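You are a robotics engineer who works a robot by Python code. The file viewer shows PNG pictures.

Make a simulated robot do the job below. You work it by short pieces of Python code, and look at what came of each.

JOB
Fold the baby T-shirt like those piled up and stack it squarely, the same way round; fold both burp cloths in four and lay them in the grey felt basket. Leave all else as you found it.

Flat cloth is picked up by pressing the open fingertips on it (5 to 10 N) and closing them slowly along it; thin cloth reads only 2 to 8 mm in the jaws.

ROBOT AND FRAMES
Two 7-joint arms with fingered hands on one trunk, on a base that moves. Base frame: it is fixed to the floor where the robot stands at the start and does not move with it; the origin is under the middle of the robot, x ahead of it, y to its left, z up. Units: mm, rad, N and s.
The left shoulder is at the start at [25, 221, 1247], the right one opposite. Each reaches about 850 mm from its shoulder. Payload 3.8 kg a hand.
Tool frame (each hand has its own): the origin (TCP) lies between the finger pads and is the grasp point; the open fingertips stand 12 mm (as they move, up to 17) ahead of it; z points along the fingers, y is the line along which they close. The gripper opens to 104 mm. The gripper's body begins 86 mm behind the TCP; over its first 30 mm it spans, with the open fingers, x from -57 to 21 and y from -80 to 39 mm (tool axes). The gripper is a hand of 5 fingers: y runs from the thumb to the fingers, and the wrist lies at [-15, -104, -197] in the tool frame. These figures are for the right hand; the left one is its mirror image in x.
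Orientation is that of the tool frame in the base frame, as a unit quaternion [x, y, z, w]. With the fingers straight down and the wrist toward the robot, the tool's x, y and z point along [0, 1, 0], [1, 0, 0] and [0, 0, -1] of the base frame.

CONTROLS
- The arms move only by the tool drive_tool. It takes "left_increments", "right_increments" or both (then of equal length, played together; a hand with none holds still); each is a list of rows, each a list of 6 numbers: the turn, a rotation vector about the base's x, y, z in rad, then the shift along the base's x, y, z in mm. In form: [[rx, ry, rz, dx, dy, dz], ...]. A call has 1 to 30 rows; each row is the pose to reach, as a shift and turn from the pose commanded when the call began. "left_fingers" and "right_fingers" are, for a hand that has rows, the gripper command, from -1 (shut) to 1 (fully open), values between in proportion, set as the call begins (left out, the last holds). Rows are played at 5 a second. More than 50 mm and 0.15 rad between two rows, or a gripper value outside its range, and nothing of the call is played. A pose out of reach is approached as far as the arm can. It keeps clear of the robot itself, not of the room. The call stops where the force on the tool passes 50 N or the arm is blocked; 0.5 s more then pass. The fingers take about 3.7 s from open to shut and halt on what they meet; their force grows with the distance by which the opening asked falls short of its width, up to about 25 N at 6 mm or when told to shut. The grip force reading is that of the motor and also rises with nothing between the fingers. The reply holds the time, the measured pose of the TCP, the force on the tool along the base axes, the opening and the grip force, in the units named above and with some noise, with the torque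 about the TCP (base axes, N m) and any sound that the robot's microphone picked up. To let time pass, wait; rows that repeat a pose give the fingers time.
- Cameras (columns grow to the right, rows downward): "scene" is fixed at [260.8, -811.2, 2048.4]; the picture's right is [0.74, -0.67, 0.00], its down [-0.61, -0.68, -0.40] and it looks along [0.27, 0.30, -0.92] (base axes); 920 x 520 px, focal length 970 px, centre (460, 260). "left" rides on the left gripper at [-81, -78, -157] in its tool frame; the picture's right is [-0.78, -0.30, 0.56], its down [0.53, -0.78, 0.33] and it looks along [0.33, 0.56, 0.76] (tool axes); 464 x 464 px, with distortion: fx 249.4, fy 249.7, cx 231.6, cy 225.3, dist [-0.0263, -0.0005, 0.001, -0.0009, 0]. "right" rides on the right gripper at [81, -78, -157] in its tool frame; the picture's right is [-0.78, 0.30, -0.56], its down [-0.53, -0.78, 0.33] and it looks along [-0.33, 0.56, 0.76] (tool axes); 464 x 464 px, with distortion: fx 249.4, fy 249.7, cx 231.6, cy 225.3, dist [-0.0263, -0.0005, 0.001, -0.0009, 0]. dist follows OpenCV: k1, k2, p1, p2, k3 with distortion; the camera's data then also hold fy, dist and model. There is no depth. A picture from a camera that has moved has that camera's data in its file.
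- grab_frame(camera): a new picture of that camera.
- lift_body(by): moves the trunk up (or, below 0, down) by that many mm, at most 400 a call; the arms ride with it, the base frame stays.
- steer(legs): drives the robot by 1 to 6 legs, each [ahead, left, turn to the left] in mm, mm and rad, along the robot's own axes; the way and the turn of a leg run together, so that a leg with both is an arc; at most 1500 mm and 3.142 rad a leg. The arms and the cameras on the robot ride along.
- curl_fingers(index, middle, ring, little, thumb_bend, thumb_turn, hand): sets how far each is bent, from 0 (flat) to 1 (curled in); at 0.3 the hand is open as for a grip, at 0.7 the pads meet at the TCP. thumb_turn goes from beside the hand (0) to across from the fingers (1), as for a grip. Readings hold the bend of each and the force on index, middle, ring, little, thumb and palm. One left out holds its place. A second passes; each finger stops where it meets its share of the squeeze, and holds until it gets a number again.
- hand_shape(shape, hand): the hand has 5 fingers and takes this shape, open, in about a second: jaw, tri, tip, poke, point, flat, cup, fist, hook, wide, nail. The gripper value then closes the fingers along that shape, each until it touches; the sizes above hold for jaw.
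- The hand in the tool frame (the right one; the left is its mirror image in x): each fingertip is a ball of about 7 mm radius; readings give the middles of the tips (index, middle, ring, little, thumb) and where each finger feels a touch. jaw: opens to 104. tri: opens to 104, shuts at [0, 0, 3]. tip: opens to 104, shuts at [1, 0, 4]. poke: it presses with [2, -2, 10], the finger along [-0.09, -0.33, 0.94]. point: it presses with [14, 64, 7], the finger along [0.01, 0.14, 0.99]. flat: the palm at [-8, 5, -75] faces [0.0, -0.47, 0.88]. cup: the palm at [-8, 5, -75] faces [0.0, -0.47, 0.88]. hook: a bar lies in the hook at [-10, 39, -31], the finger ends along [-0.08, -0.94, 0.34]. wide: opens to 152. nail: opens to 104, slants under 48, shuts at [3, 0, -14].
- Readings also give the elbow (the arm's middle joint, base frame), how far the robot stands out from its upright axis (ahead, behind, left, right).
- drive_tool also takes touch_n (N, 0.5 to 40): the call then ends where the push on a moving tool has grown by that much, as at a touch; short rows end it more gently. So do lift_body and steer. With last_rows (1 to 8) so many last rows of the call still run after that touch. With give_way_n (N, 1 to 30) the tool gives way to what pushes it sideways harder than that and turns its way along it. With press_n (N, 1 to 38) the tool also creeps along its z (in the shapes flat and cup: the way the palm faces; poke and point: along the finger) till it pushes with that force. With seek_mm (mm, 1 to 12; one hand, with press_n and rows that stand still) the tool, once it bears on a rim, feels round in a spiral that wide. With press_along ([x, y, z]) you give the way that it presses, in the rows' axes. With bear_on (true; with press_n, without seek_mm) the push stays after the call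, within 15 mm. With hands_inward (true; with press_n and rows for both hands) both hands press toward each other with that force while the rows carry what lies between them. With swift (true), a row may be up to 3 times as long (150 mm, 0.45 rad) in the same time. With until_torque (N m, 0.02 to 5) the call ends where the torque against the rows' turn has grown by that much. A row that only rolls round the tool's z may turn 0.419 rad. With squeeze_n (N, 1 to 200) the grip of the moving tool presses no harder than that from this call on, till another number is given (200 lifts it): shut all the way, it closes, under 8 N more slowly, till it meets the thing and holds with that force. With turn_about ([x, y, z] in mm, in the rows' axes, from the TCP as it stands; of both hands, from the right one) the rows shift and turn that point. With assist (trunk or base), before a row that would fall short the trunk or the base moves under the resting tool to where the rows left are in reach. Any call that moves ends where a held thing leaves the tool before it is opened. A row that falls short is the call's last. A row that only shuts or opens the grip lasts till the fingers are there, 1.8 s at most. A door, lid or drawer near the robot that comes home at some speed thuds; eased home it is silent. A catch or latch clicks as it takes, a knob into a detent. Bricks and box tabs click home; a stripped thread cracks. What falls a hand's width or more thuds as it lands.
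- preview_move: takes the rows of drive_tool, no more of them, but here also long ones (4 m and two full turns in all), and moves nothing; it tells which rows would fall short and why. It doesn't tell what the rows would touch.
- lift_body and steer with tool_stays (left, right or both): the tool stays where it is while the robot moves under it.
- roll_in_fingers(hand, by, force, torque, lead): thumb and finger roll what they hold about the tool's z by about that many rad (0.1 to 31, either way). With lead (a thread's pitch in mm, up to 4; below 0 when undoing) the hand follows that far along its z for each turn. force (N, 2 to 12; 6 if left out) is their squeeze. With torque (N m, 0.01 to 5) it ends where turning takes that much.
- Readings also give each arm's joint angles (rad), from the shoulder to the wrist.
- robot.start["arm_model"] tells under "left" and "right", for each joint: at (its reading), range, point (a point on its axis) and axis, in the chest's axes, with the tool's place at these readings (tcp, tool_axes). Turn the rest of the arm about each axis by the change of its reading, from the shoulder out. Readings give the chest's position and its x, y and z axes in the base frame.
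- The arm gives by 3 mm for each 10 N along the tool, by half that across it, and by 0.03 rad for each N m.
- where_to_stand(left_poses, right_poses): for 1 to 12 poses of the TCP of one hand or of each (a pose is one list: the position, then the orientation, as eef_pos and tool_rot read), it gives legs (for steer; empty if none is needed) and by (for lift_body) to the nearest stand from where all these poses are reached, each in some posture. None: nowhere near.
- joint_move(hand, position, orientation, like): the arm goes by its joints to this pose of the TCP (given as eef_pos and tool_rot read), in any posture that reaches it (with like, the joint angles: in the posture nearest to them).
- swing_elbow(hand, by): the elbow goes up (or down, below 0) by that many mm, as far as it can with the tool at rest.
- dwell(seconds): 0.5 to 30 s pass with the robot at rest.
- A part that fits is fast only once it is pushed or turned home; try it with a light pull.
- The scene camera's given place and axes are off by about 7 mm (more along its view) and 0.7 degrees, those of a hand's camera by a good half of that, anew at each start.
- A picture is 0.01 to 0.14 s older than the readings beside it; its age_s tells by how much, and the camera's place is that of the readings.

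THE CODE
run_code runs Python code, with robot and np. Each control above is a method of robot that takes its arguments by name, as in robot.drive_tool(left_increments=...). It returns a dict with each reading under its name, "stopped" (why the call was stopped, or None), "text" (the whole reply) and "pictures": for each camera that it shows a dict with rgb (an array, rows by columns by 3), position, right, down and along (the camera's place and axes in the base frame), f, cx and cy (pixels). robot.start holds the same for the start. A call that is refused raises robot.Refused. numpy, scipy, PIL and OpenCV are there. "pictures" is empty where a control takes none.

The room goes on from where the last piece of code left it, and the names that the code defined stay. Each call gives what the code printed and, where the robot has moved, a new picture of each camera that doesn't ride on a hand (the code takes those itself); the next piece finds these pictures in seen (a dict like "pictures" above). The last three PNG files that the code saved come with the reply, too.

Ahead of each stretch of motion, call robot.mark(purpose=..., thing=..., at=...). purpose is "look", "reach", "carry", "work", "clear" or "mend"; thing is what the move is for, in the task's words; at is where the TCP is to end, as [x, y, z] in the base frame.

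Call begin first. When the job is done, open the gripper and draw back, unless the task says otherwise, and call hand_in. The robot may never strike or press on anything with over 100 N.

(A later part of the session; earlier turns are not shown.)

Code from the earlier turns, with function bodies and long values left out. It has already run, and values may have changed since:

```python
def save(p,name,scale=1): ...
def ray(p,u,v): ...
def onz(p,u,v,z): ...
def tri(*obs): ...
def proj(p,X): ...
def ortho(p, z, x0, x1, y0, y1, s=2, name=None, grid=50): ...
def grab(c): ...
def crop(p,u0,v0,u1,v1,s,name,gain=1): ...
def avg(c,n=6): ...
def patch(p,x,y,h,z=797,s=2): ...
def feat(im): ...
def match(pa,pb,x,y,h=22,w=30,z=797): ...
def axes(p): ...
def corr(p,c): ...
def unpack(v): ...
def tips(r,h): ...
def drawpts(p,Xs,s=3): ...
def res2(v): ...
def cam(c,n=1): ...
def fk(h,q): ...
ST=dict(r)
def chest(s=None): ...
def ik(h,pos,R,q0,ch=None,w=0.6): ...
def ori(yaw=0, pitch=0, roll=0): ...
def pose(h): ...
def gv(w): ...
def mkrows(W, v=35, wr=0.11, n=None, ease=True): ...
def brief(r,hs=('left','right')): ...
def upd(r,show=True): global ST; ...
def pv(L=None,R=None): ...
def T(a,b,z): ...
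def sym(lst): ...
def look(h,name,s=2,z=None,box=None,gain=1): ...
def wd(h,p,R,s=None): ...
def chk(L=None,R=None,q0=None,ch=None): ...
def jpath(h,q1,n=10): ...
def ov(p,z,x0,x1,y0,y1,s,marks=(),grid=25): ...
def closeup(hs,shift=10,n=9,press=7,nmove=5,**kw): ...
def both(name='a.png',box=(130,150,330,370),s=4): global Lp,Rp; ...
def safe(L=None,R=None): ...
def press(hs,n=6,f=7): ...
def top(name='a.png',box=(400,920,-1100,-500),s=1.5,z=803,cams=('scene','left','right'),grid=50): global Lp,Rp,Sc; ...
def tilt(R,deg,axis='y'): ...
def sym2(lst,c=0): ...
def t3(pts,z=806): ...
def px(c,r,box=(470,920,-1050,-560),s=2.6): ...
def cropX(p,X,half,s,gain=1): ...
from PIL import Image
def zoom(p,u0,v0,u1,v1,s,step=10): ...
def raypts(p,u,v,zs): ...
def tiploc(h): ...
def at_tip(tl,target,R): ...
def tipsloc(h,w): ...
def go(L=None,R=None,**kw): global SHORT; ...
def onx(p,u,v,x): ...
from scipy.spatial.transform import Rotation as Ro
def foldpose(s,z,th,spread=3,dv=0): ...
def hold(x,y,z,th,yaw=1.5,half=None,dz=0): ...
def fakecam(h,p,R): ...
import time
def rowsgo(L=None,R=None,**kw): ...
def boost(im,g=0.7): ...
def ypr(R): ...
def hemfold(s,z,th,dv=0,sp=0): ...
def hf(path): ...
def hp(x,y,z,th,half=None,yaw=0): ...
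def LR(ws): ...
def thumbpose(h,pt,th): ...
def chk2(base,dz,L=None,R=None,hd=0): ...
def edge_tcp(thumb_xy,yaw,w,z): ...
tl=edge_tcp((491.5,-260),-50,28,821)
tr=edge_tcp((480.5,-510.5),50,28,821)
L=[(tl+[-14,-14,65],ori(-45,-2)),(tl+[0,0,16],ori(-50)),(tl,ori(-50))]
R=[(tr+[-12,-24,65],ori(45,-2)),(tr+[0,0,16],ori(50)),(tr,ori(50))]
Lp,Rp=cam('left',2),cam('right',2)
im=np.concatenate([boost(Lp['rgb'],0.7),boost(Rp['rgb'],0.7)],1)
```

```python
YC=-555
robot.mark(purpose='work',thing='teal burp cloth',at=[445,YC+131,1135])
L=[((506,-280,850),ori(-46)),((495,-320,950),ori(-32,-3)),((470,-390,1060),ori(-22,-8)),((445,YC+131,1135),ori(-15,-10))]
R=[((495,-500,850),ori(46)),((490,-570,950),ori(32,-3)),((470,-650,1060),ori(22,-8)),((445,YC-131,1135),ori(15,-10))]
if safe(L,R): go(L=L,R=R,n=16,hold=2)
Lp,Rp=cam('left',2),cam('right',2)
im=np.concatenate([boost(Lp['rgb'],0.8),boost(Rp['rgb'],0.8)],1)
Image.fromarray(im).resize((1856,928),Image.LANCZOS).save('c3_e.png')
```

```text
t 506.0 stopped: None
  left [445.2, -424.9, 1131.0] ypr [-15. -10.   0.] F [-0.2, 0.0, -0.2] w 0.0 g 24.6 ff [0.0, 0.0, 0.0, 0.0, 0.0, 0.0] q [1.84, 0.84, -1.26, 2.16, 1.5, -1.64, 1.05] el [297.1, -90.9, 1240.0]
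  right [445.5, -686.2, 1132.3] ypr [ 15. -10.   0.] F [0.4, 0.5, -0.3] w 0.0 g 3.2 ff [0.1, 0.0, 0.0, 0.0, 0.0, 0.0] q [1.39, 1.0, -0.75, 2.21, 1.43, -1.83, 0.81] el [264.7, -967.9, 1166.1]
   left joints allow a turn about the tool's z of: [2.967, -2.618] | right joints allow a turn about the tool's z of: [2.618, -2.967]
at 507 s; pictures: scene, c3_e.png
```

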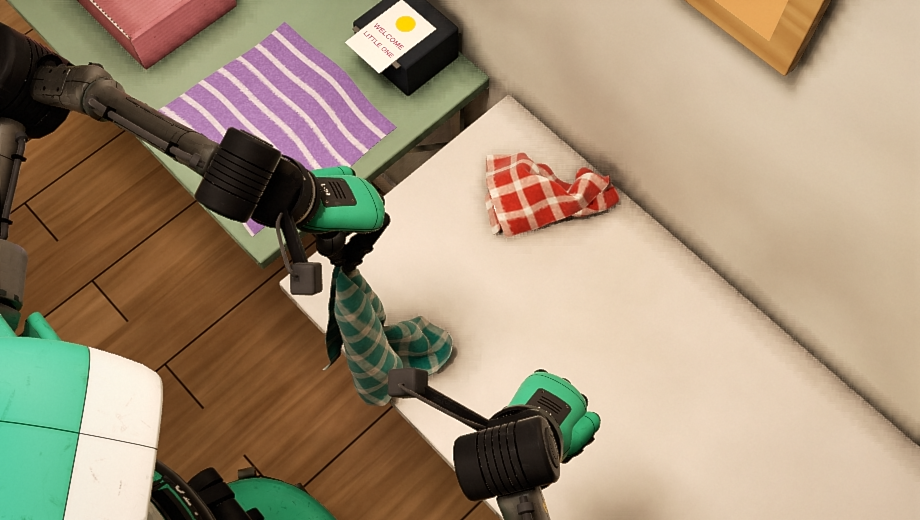

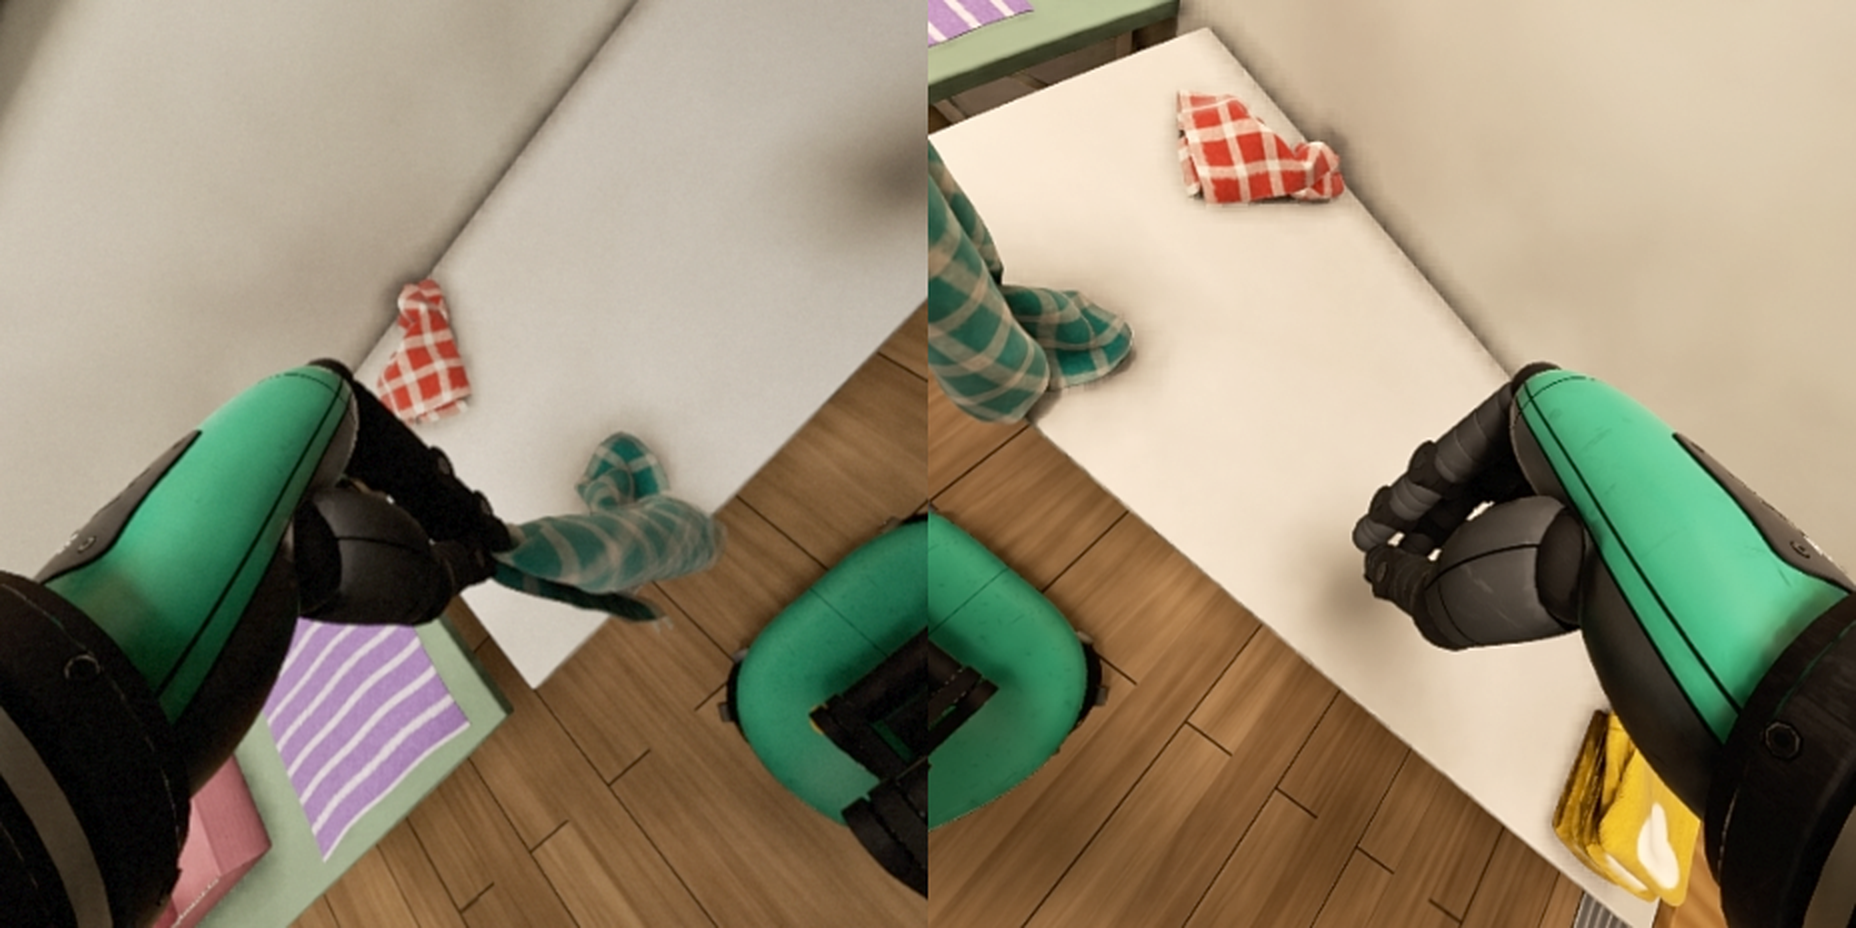

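```python
time.sleep(1.5)
Sc,Lp,Rp=cam('scene',3),cam('left',3),cam('right',3)
Image.fromarray(zoom(dict(Sc,rgb=boost(Sc['rgb'],0.7)),300,240,480,420,6)).save('c3_f1.png')
Image.fromarray(zoom(dict(Lp,rgb=boost(Lp['rgb'],0.7)),220,190,400,340,6)).save('c3_f2.png')
Image.fromarray(zoom(dict(Rp,rgb=boost(Rp['rgb'],0.7)),0,60,150,230,6)).save('c3_f3.png')
```

```text
at 508 s; pictures: c3_f1.png, c3_f2.png, c3_f3.png
```

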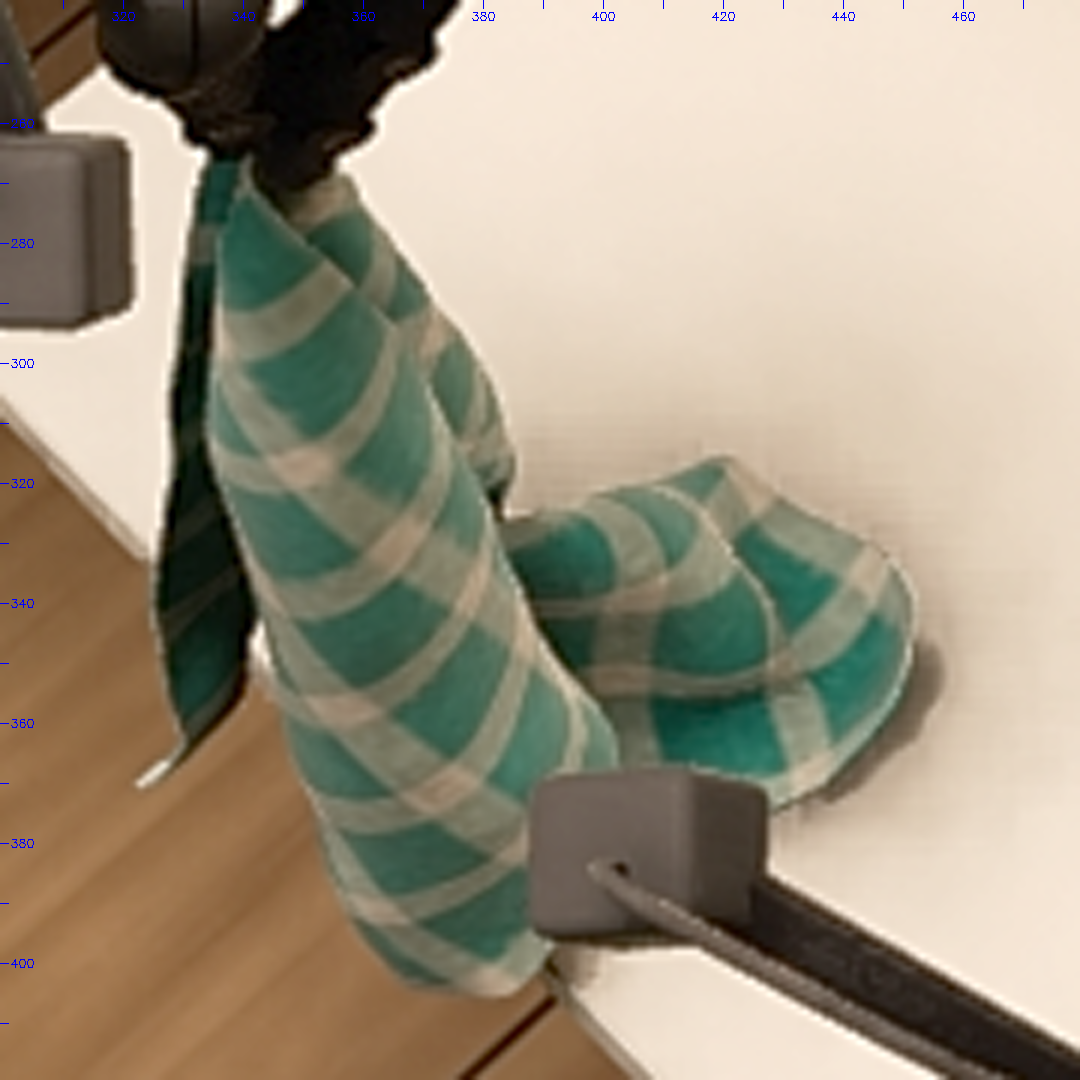

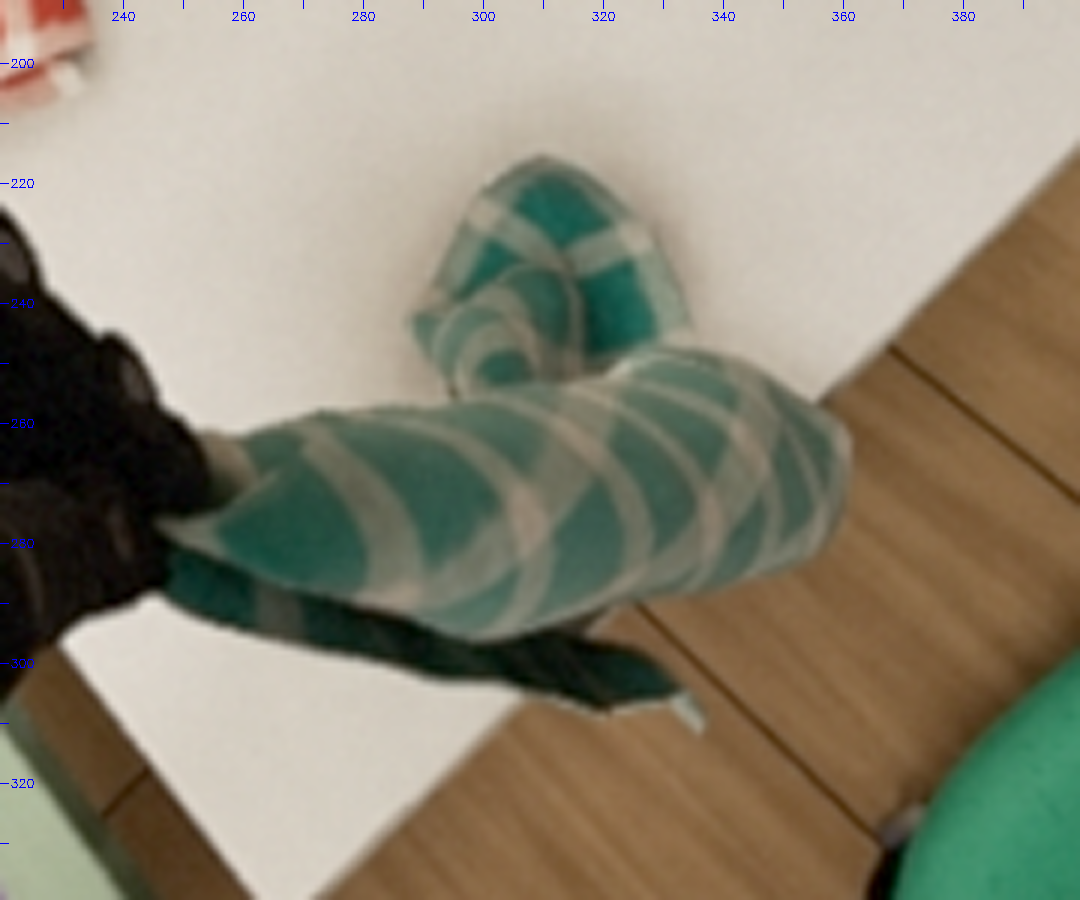

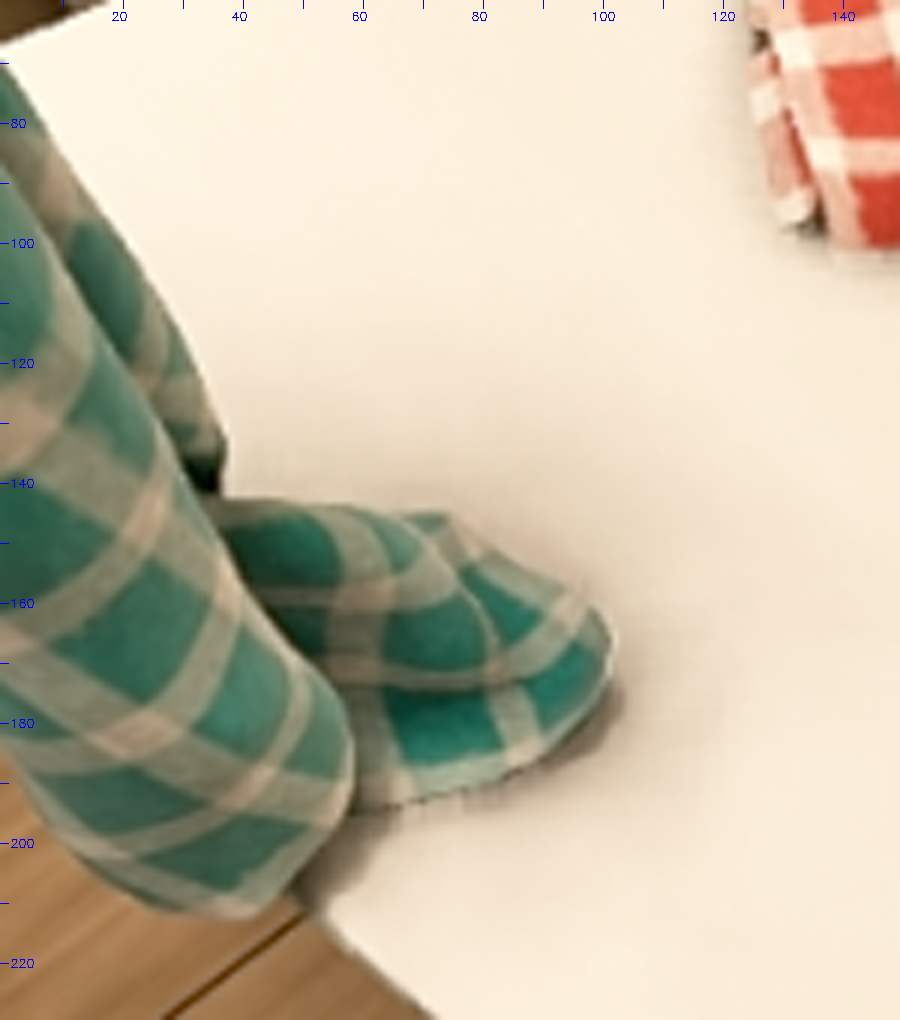

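```python
print('B tip',tri((Sc,322.5,370.3),(Lp,336.5,311)))
print('B base',tri((Sc,330,364),(Lp,332,305)))
print('edge bend',tri((Sc,325,342),(Lp,320,308)))
print('roll bottom',tri((Sc,382,405),(Lp,361,266),(Rp,40,212)))
print('roll cross',tri((Sc,373,371),(Lp,338,277),(Rp,22,181)))
print('tail',tri((Sc,451,342),(Lp,310,216),(Rp,101,165)))
print('tail corner',tri((Sc,420,316),(Lp,288,243),(Rp,73,145)))
print(Lp['position'])
print(np.linalg.norm(tri((Sc,322.5,370.3),(Lp,336.5,311))[0]-pose('left')[0]))
```

```text
B tip (array([ 382.7, -408. ,  852.5]), [1.7, 1.7])
B base (array([ 393.4, -412. ,  866. ]), [1.3, 1.3])
edge bend (array([ 398. , -410.2,  938.1]), [0.9, 0.9])
roll bottom (array([ 410.9, -487.4,  821.1]), [2.4, 0.4, 2.6])
roll cross (array([ 422.8, -451.5,  859.9]), [5.8, 3.9, 1.9])
tail (array([ 526.7, -491.5,  854.4]), [3.4, 1.6, 2.0])
tail corner (array([ 531. , -423.9,  812.6]), [2.2, 2.3, 4.0])
[ 377.7614 -488.9606 1299.1989]
285.9267563555394
at 508 s; pictures: none, as the robot has not moved
```

```python
def Rh(yaw,dip):
    a,d=np.radians([yaw,dip]); z=np.array([np.cos(a)*np.cos(d),np.sin(a)*np.cos(d),-np.sin(d)]); y=np.array([np.sin(a),-np.cos(a),0]); x=np.cross(y,z)
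    return Ro.from_matrix(np.c_[x,y,z])
from scipy.spatial.transform import Slerp
def sl(Ra,Rb,s): return Ra if s==0 else Ro.from_rotvec((Rb*Ra.inv()).as_rotvec()*s)*Ra
pr,Rr=pose('right')
Rt=Rh(35,15); print(np.degrees((Rt*Rr.inv()).magnitude()))
L=[((490,-450,1175),ori(-5,-8)),((530,-510,1215),ori(7,-5)),((545,-550,1230),ori(15,-3))]
R=[((480,-730,1070),sl(Rr,Rt,0.33)),((460,-710,1005),sl(Rr,Rt,0.7)),((425,-640,975),Rt)]
pv(L,R); _=chk(L,R+[((500,-570,975),Rt)])
```

```text
103.75739283757846
right hand would fall short: row 2, 3 (row 2: joint 4 at its end (1 is at the shoulder); short by 50.0 mm and 0.471 rad; the last pose is in reach with the trunk moved by 50.0 mm; with assist the robot looks for a place from which the rows are in reach)
left fingertips at the last pose, as now bent (base frame): [[546.0, -556.0, 1227.0], [545.0, -539.0, 1226.0], [537.0, -523.0, 1230.0], [536.0, -509.0, 1242.0], [539.0, -548.0, 1228.0]]
right fingertips at the last pose, as now bent (base frame): [[432.0, -640.0, 980.0], [427.0, -641.0, 963.0], [422.0, -647.0, 948.0], [410.0, -658.0, 937.0], [423.0, -636.0, 973.0]]
l [ 490 -450 1175] d 403 [ 2.14  0.69 -1.52  1.93  1.58 -1.57  1.16] 0.0 [ 304. -129. 1307.]
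l [ 530 -510 1215] d 472 [ 2.28  0.39 -1.62  1.62  1.6  -1.6   1.33] 0.0 [ 319. -208. 1354.]
l [ 545 -550 1230] d 510 [ 2.33  0.19 -1.66  1.42  1.61 -1.64  1.43] 0.0 [ 321. -264. 1370.]
r [ 480 -730 1070] d 281 [ 1.19  1.6  -0.92  2.41  1.3  -0.98  1.16] 0.0 [  113. -1027.  1202.]
r [ 460 -710 1005] d 210 [ 0.56  1.75 -0.97  2.5  -0.21 -0.54  2.79] 36.2 [   94. -1026.  1225.]
r [ 425 -640  975] d 226 [-0.46  0.63 -0.55  2.5  -1.13 -0.93  2.72] 20.3 [ -16. -895.  972.]
r [ 500 -570  975] d 298 [-0.2   0.23 -0.6   2.34 -0.9  -0.92  2.26] 0.0 [  31. -785.  910.]
at 508 s; pictures: scene
```

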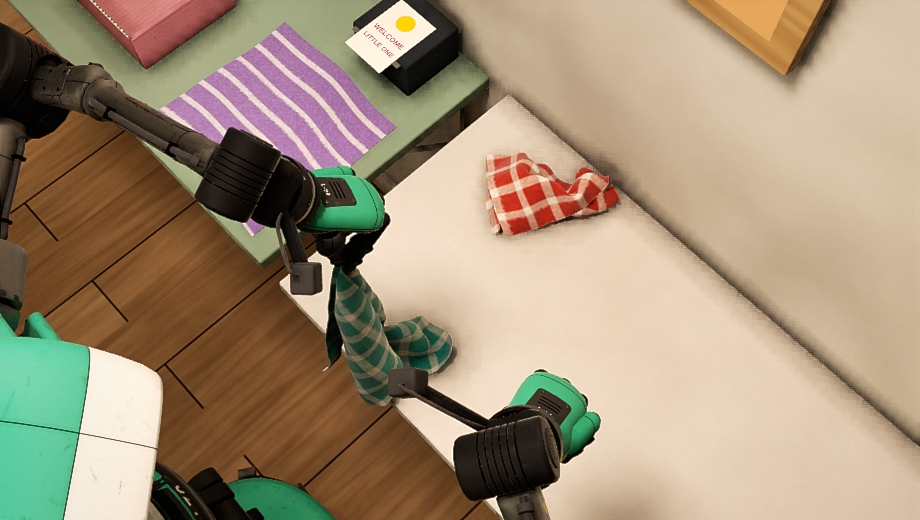

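```python
Rt=Rh(38,15)
L=[((510,-445,1185),ori(-5,-3)),((585,-490,1228),ori(7,5)),((630,-520,1242),ori(15,10))]
R=[((510,-745,1070),sl(Rr,Rt,0.33)),((540,-700,1005),sl(Rr,Rt,0.7)),((520,-600,978),Rt)]
_=chk(L,R)
if safe(L,R):
    robot.mark(purpose='mend',thing='teal burp cloth',at=[520,-600,978])
    go(L=L,R=R,n=17,rw=56)
    time.sleep(2)
    Sc,Lp,Rp=cam('scene',2),cam('left',2),cam('right',2)
    im=np.concatenate([boost(Lp['rgb'],0.8),boost(Rp['rgb'],0.8)],1)
    Image.fromarray(im).resize((1856,928),Image.LANCZOS).save('c3_g.png')
```

```text
l [ 510 -445 1185] d 404 [ 2.13  0.7  -1.5   1.93  1.5  -1.55  1.14] 0.0 [ 303. -125. 1304.]
l [ 585 -490 1228] d 479 [ 2.22  0.42 -1.6   1.58  1.38 -1.55  1.27] 0.0 [ 325. -200. 1340.]
l [ 630 -520 1242] d 527 [ 2.23  0.2  -1.65  1.32  1.29 -1.57  1.33] 0.0 [ 336. -261. 1347.]
r [ 510 -745 1070] d 317 [ 1.15  1.53 -0.89  2.27  1.34 -0.98  1.04] 0.0 [  132. -1025.  1192.]
r [ 540 -700 1005] d 284 [ 0.09  1.27 -0.27  2.39  0.29 -0.78  2.05] 0.1 [  119. -1010.  1098.]
r [ 520 -600  978] d 294 [-0.19  0.28 -0.45  2.36 -0.67 -0.82  2.14] 0.0 [  36. -801.  913.]
t 511.9 stopped: None
  left [629.7, -520.2, 1242.7] ypr [15. 10. -0.] F [0.2, 0.6, -0.7] w 0.0 g 24.8 ff [0.0, 0.0, 0.0, 0.0, 0.0, 0.1] q [2.07, 0.2, -1.42, 1.32, 1.1, -1.69, 1.27] el [355.0, -261.0, 1310.9]
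  right [520.1, -599.9, 977.2] ypr [-52.   0.  75.] F [-0.3, -1.9, 1.9] w 55.4 g 0.1 ff [0.0, 0.1, 0.1, 0.0, 0.1, 0.0] q [0.38, 0.84, -0.99, 2.36, -0.61, -1.24, 2.76] el [165.8, -936.0, 993.0]
   left joints allow a turn about the tool's z of: [2.094, -1.047] | right joints allow a turn about the tool's z of: [2.094, -3.316]
at 515 s; pictures: scene, c3_g.png
```

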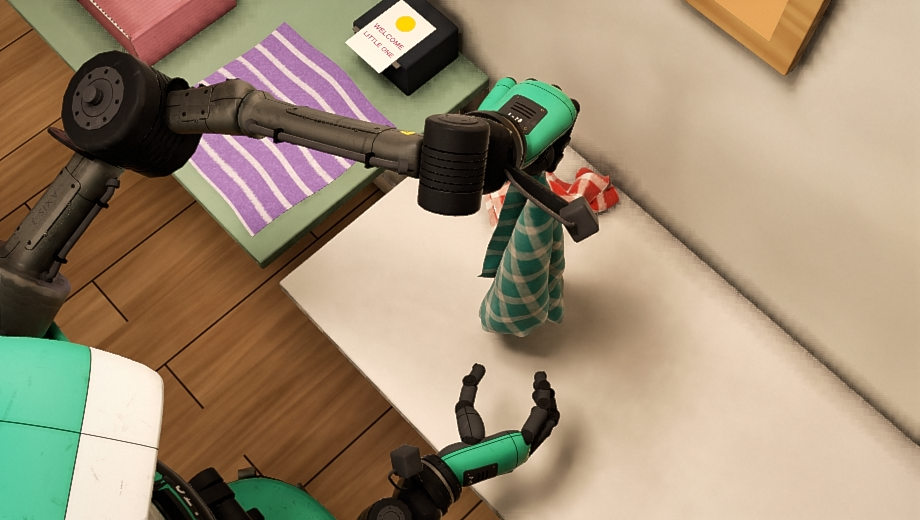

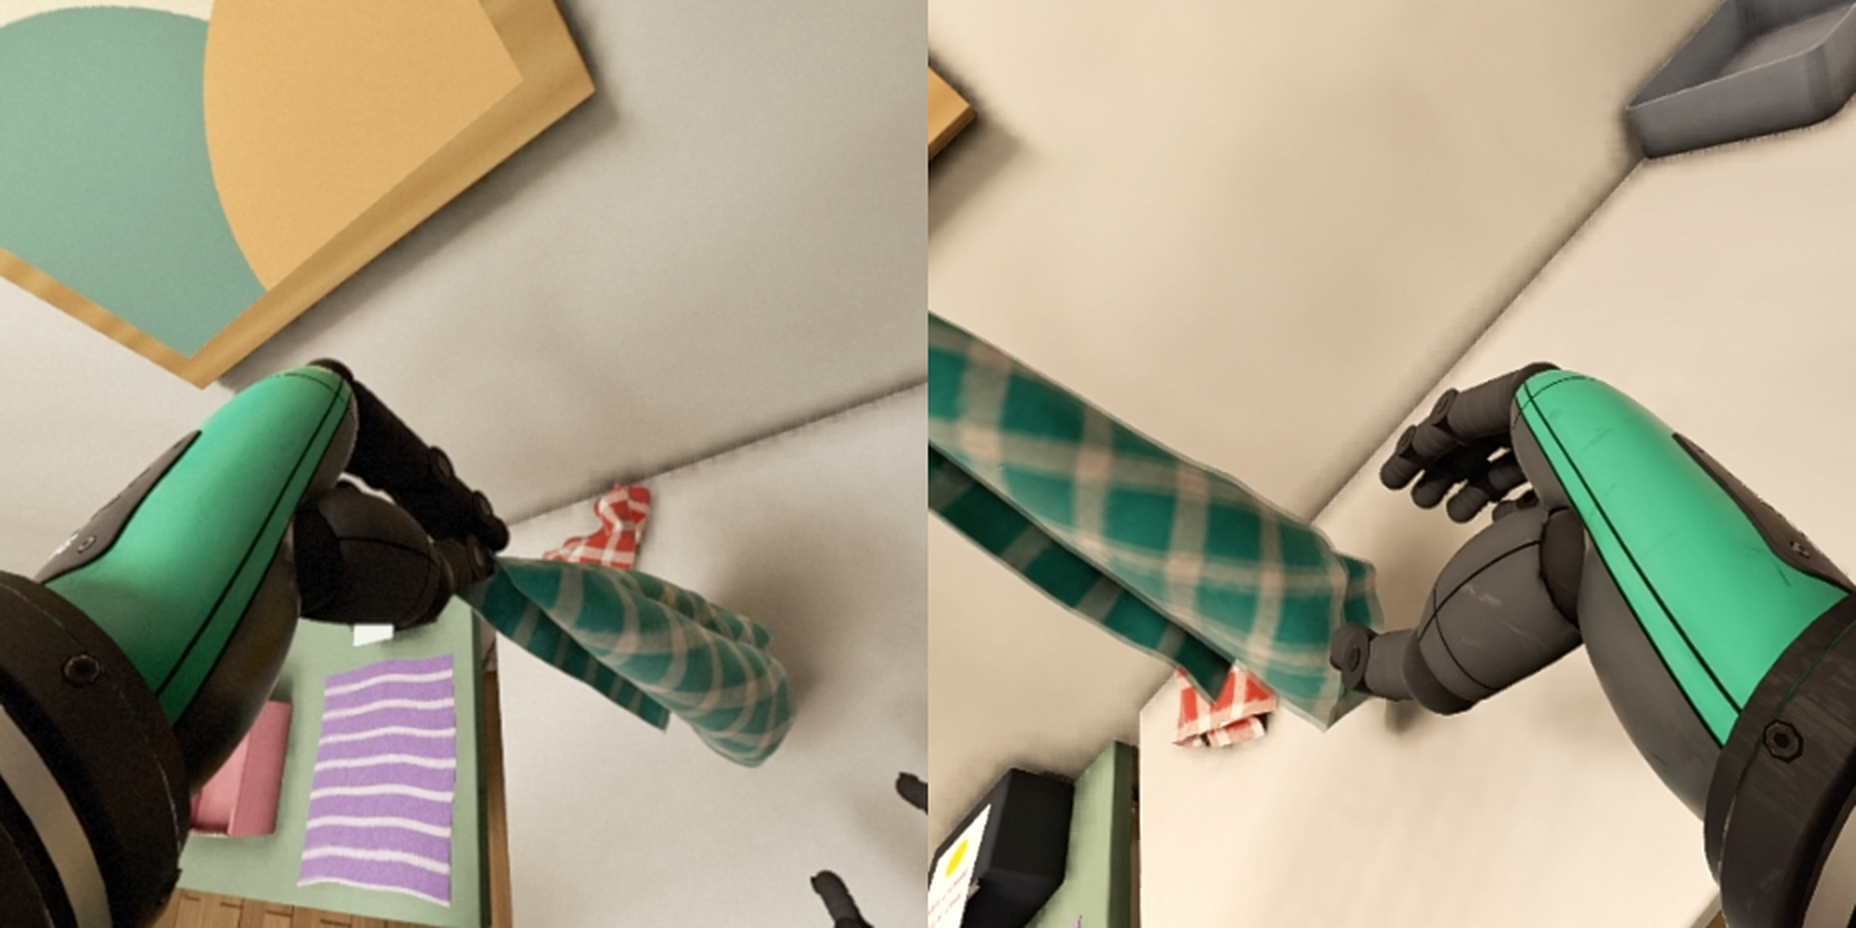

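```python
time.sleep(2)
Sc,Lp,Rp=cam('scene',1),cam('left',1),cam('right',1)
Image.fromarray(zoom(dict(Sc,rgb=boost(Sc['rgb'],0.7)),450,170,600,350,6)).save('c3_h1.png')
Image.fromarray(zoom(dict(Lp,rgb=boost(Lp['rgb'],0.7)),220,260,410,400,6)).save('c3_h2.png')
Image.fromarray(zoom(dict(Rp,rgb=boost(Rp['rgb'],0.7)),0,170,240,390,5)).save('c3_h3.png')
```

```text
at 518 s; pictures: c3_h1.png, c3_h2.png, c3_h3.png
```

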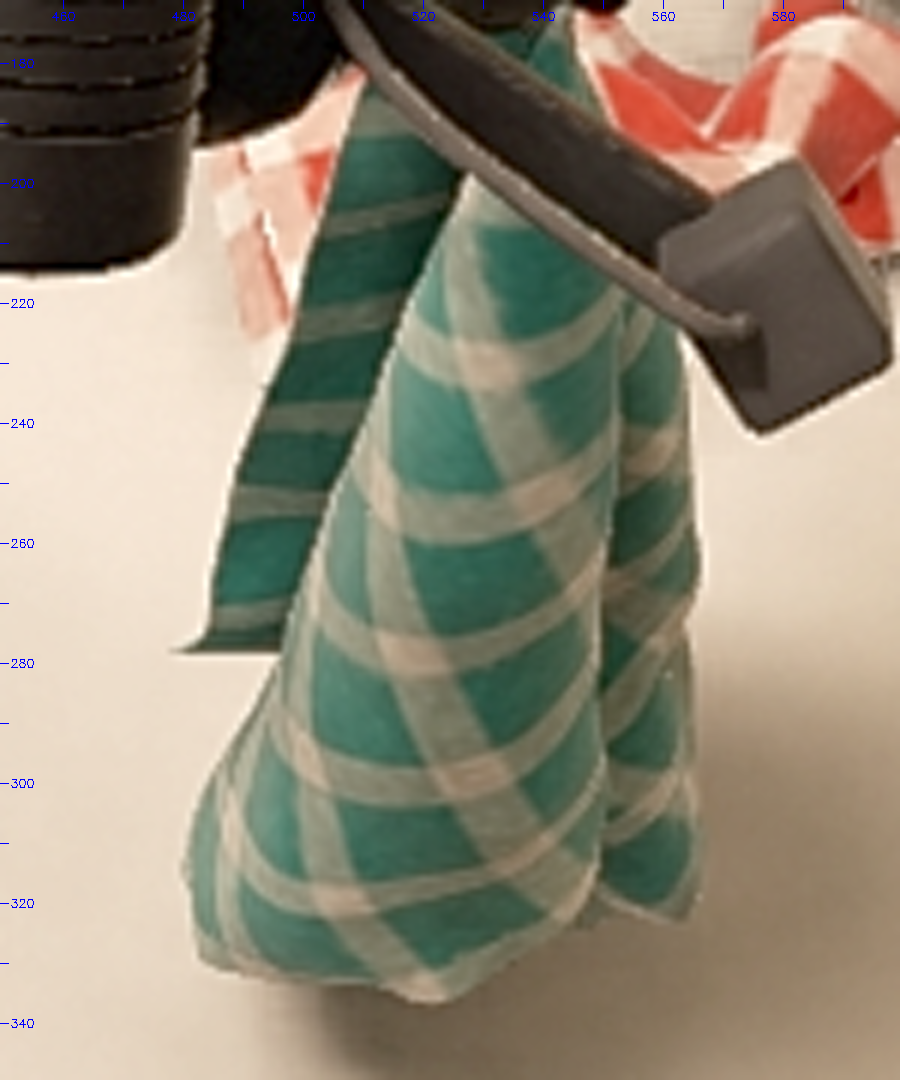

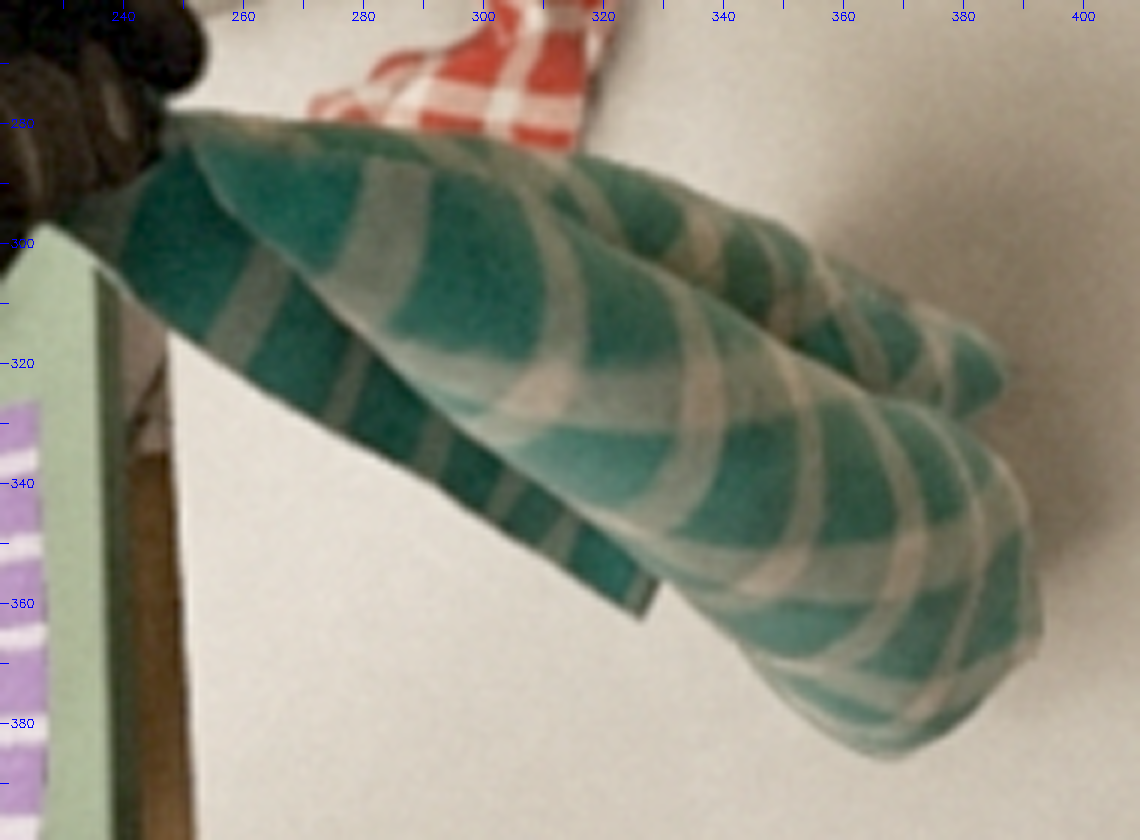

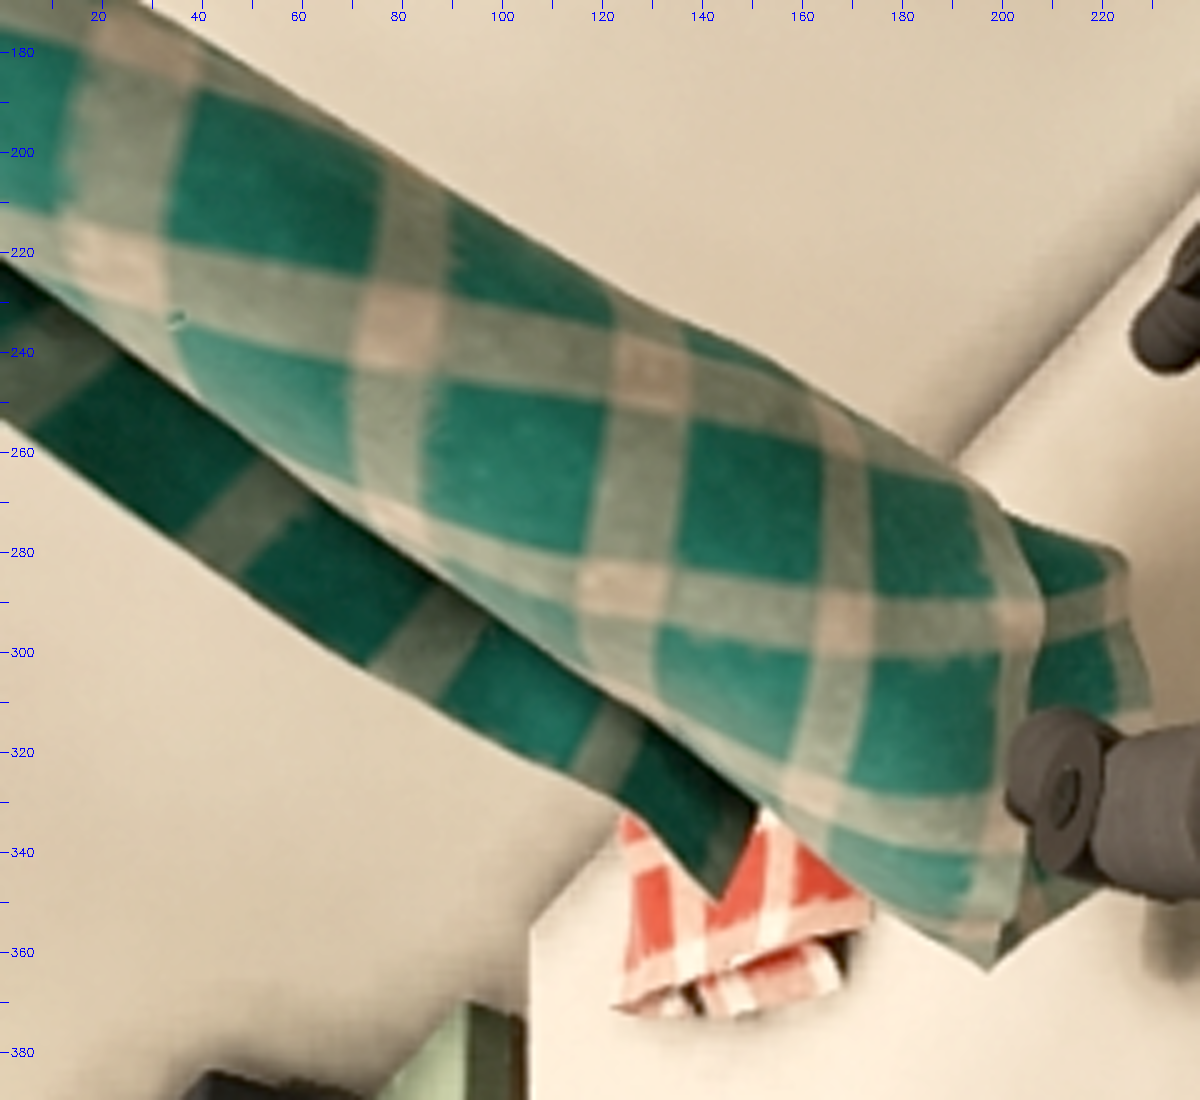

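```python
print('B',tri((Sc,478,278),(Lp,326.5,363),(Rp,143,350)))
print('B sc-r',tri((Sc,478,278),(Rp,143,350)), tri((Lp,326.5,363),(Rp,143,350)))
print('stripe1 edge',tri((Sc,485,272),(Lp,311,353),(Rp,118,328)))
print('stripe2 edge',tri((Sc,488,253),(Lp,302,346),(Rp,80,307)))
Bp=tri((Sc,478,278),(Lp,326.5,363),(Rp,143,350))[0]
print('lower edge at z(B)',onz(Sc,496,278,Bp[2]).round(),onz(Lp,329.5,356,Bp[2]).round(),onz(Rp,151,330,Bp[2]).round())
print('roll cross a',tri((Sc,530,298),(Lp,371,350),(Rp,168,295)))
print('roll cross b',tri((Sc,502,297),(Lp,362,372),(Rp,162,328)))
print('roll cross c',tri((Sc,518,279),(Lp,351,355),(Rp,124,288)))
print('roll bottom',tri((Sc,522,336),(Lp,392,368),(Rp,204,295)))
print(Rp['position'],Lp['position'])
for z in (990,):
    print('roll left silhouette',[onz(Sc,u_,v_,z).round() for u_,v_ in [(496,278),(502,262)]],onz(Lp,329,356,z).round(),onz(Rp,135,318,z).round())
```

```text
B (array([ 592.9, -471.3,  934.5]), [0.7, 3.0, 2.8])
B sc-r (array([ 592.8, -469.8,  934.6]), [1.4, 1.4]) (array([ 592.4, -471.7,  934.7]), [2.9, 2.9])
stripe1 edge (array([ 600.3, -473.5,  970.5]), [9.3, 9.2, 0.5])
stripe2 edge (array([ 605.1, -474.2, 1013.7]), [6.4, 6.0, 0.6])
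lower edge at z(B) [ 610. -486.  934.] [ 603. -481.  934.] [ 607. -484.  934.]
roll cross a (array([ 608.5, -538.5,  952.3]), [8.6, 10.0, 10.3])
roll cross b (array([ 582.7, -516.5,  948.3]), [11.1, 11.8, 10.2])
roll cross c (array([ 599.4, -522.9,  999.1]), [8.6, 8.2, 8.2])
roll bottom (array([ 580.9, -562.5,  934.4]), [1.4, 2.9, 4.2])
[ 371.4256 -619.8077 1096.364 ] [ 551.2188 -621.823  1384.9545]
roll left silhouette [array([ 593., -502.,  990.]), array([ 612., -492.,  990.])] [ 597. -498.  990.] [ 556. -516.  990.]
at 518 s; pictures: none, as the robot has not moved
```

```python
for yl,px,py,psi in [(60,601,-499,12),(72,590,-490,22),(75,600,-470,25)]:
    off=Ro.from_euler('z',yl-15,degrees=True).apply([-37,50,0]); B=np.array([px,py,0])+off; B[2]=935
    d=np.array([np.cos(np.radians(psi)),np.sin(np.radians(psi)),0])
    print('--',yl,B.round())
    L=[((px,py,1242),ori(yl,5))]; R=[(B-45*d+[0,0,18],Rh(psi,15)),(B+16*d+[0,0,18],Rh(psi,15))]
    chk(L,R); pv(L=L*2,R=R)
```

```text
-- 60 [ 539. -490.  935.]
l [ 601 -499 1242] d 584 [ 2.33 -0.1  -1.88  0.9   1.59 -1.96  1.79] 0.0 [ 321. -349. 1362.]
r [ 495. -499.  953.] d 408 [ 0.09 -0.03 -0.98  1.91 -1.35 -1.51  2.6 ] 0.0 [ 106. -700.  901.]
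r [ 555. -486.  953.] d 448 [ 0.25 -0.1  -0.91  1.73 -1.25 -1.47  2.62] 0.0 [ 152. -681.  910.]
every row is in reach
left fingertips at the last pose, as now bent (base frame): [[606.0, -502.0, 1239.0], [594.0, -490.0, 1238.0], [576.0, -485.0, 1242.0], [565.0, -477.0, 1254.0], [595.0, -500.0, 1238.0]]
right fingertips at the last pose, as now bent (base frame): [[568.0, -520.0, 958.0], [563.0, -521.0, 941.0], [555.0, -523.0, 926.0], [541.0, -527.0, 916.0], [551.0, -451.0, 952.0]]
-- 72 [ 528. -494.  935.]
l [ 590 -490 1242] d 595 [ 2.4  -0.19 -2.1   0.8   1.83 -2.    1.9 ] 0.1 [ 309. -372. 1369.]
r [ 486. -511.  953.] d 365 [ 0.01  0.11 -0.94  2.08 -1.25 -1.33  2.54] 0.0 [  81. -743.  899.]
r [ 543. -488.  953.] d 410 [ 0.15 -0.   -0.88  1.9  -1.18 -1.28  2.53] 0.0 [ 124. -710.  902.]
every row is in reach
left fingertips at the last pose, as now bent (base frame): [[595.0, -491.0, 1239.0], [581.0, -483.0, 1238.0], [563.0, -481.0, 1242.0], [550.0, -476.0, 1254.0], [585.0, -492.0, 1238.0]]
right fingertips at the last pose, as now bent (base frame): [[561.0, -518.0, 958.0], [557.0, -520.0, 941.0], [549.0, -524.0, 926.0], [536.0, -530.0, 916.0], [532.0, -453.0, 952.0]]
-- 75 [ 538. -477.  935.]
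l [ 600 -470 1242] d 598 [ 2.39 -0.19 -2.15  0.76  1.85 -2.    1.89] 0.1 [ 312. -369. 1366.]
r [ 497. -496.  953.] d 372 [ 0.05  0.11 -0.94  2.05 -1.2  -1.3   2.52] 0.0 [  94. -742.  899.]
r [ 553. -470.  953.] d 419 [ 0.19 -0.01 -0.89  1.86 -1.14 -1.25  2.52] 0.0 [ 137. -708.  903.]
every row is in reach
left fingertips at the last pose, as now bent (base frame): [[606.0, -471.0, 1239.0], [591.0, -463.0, 1238.0], [573.0, -463.0, 1242.0], [559.0, -458.0, 1254.0], [595.0, -472.0, 1238.0]]
right fingertips at the last pose, as now bent (base frame): [[572.0, -500.0, 958.0], [568.0, -502.0, 941.0], [561.0, -506.0, 926.0], [548.0, -513.0, 916.0], [540.0, -436.0, 952.0]]
at 518 s; pictures: scene
```

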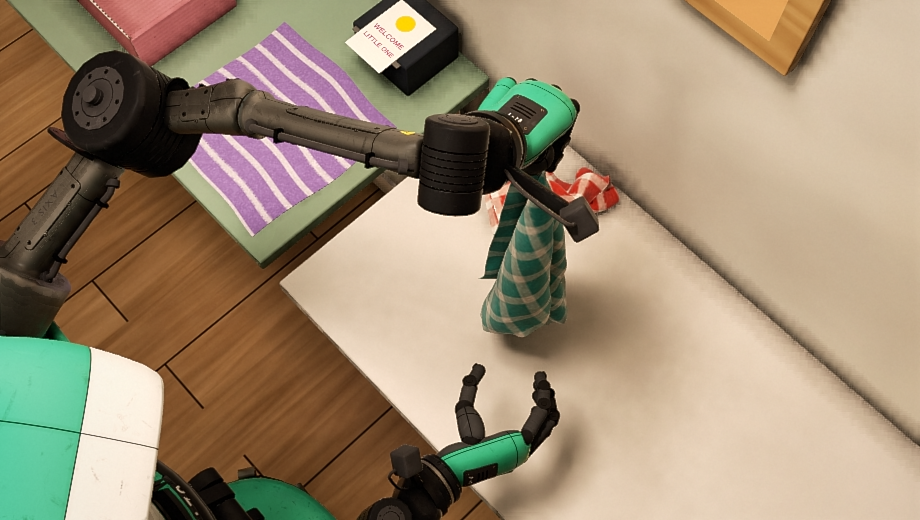

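```python
robot.mark(purpose='mend',thing='teal burp cloth',at=[474,-520,956])
L=[((592,-485,1244),ori(70,6))]; R=[((474,-520,956),Rh(20,15))]
if safe(L,R):
    go(L=L,R=R,n=15,rw=36)
    time.sleep(2.5)
    Sc,Lp,Rp=cam('scene',1),cam('left',1),cam('right',1)
    im=np.concatenate([boost(Lp['rgb'],0.8),boost(Rp['rgb'],0.8)],1)
    Image.fromarray(im).resize((1856,928),Image.LANCZOS).save('c3_i.png')
    Image.fromarray(zoom(dict(Sc,rgb=boost(Sc['rgb'],0.7)),380,170,580,370,5)).save('c3_j.png')
```

```text
t 521.7 stopped: None
  left [592.2, -484.3, 1243.1] ypr [70.  6. -0.] F [0.2, 0.3, -0.1] w 0.0 g 25.3 ff [0.0, 0.1, 0.0, 0.1, 0.0, 0.0] q [2.36, -0.14, -2.0, 0.84, 1.7, -2.02, 1.9] el [314.9, -360.1, 1366.0]
  right [474.4, -519.7, 956.5] ypr [-70.   0.  75.] F [-0.3, -2.4, 3.0] w 36.9 g 0.1 ff [0.0, 0.1, 0.1, 0.0, 0.0, 0.0] q [0.29, 0.29, -1.18, 2.12, -1.07, -1.66, 2.65] el [156.9, -791.0, 912.0]
   left joints allow a turn about the tool's z of: [3.142, -0.175] | right joints allow a turn about the tool's z of: [1.047, -6.283]
at 522 s; pictures: scene, c3_i.png, c3_j.png
```

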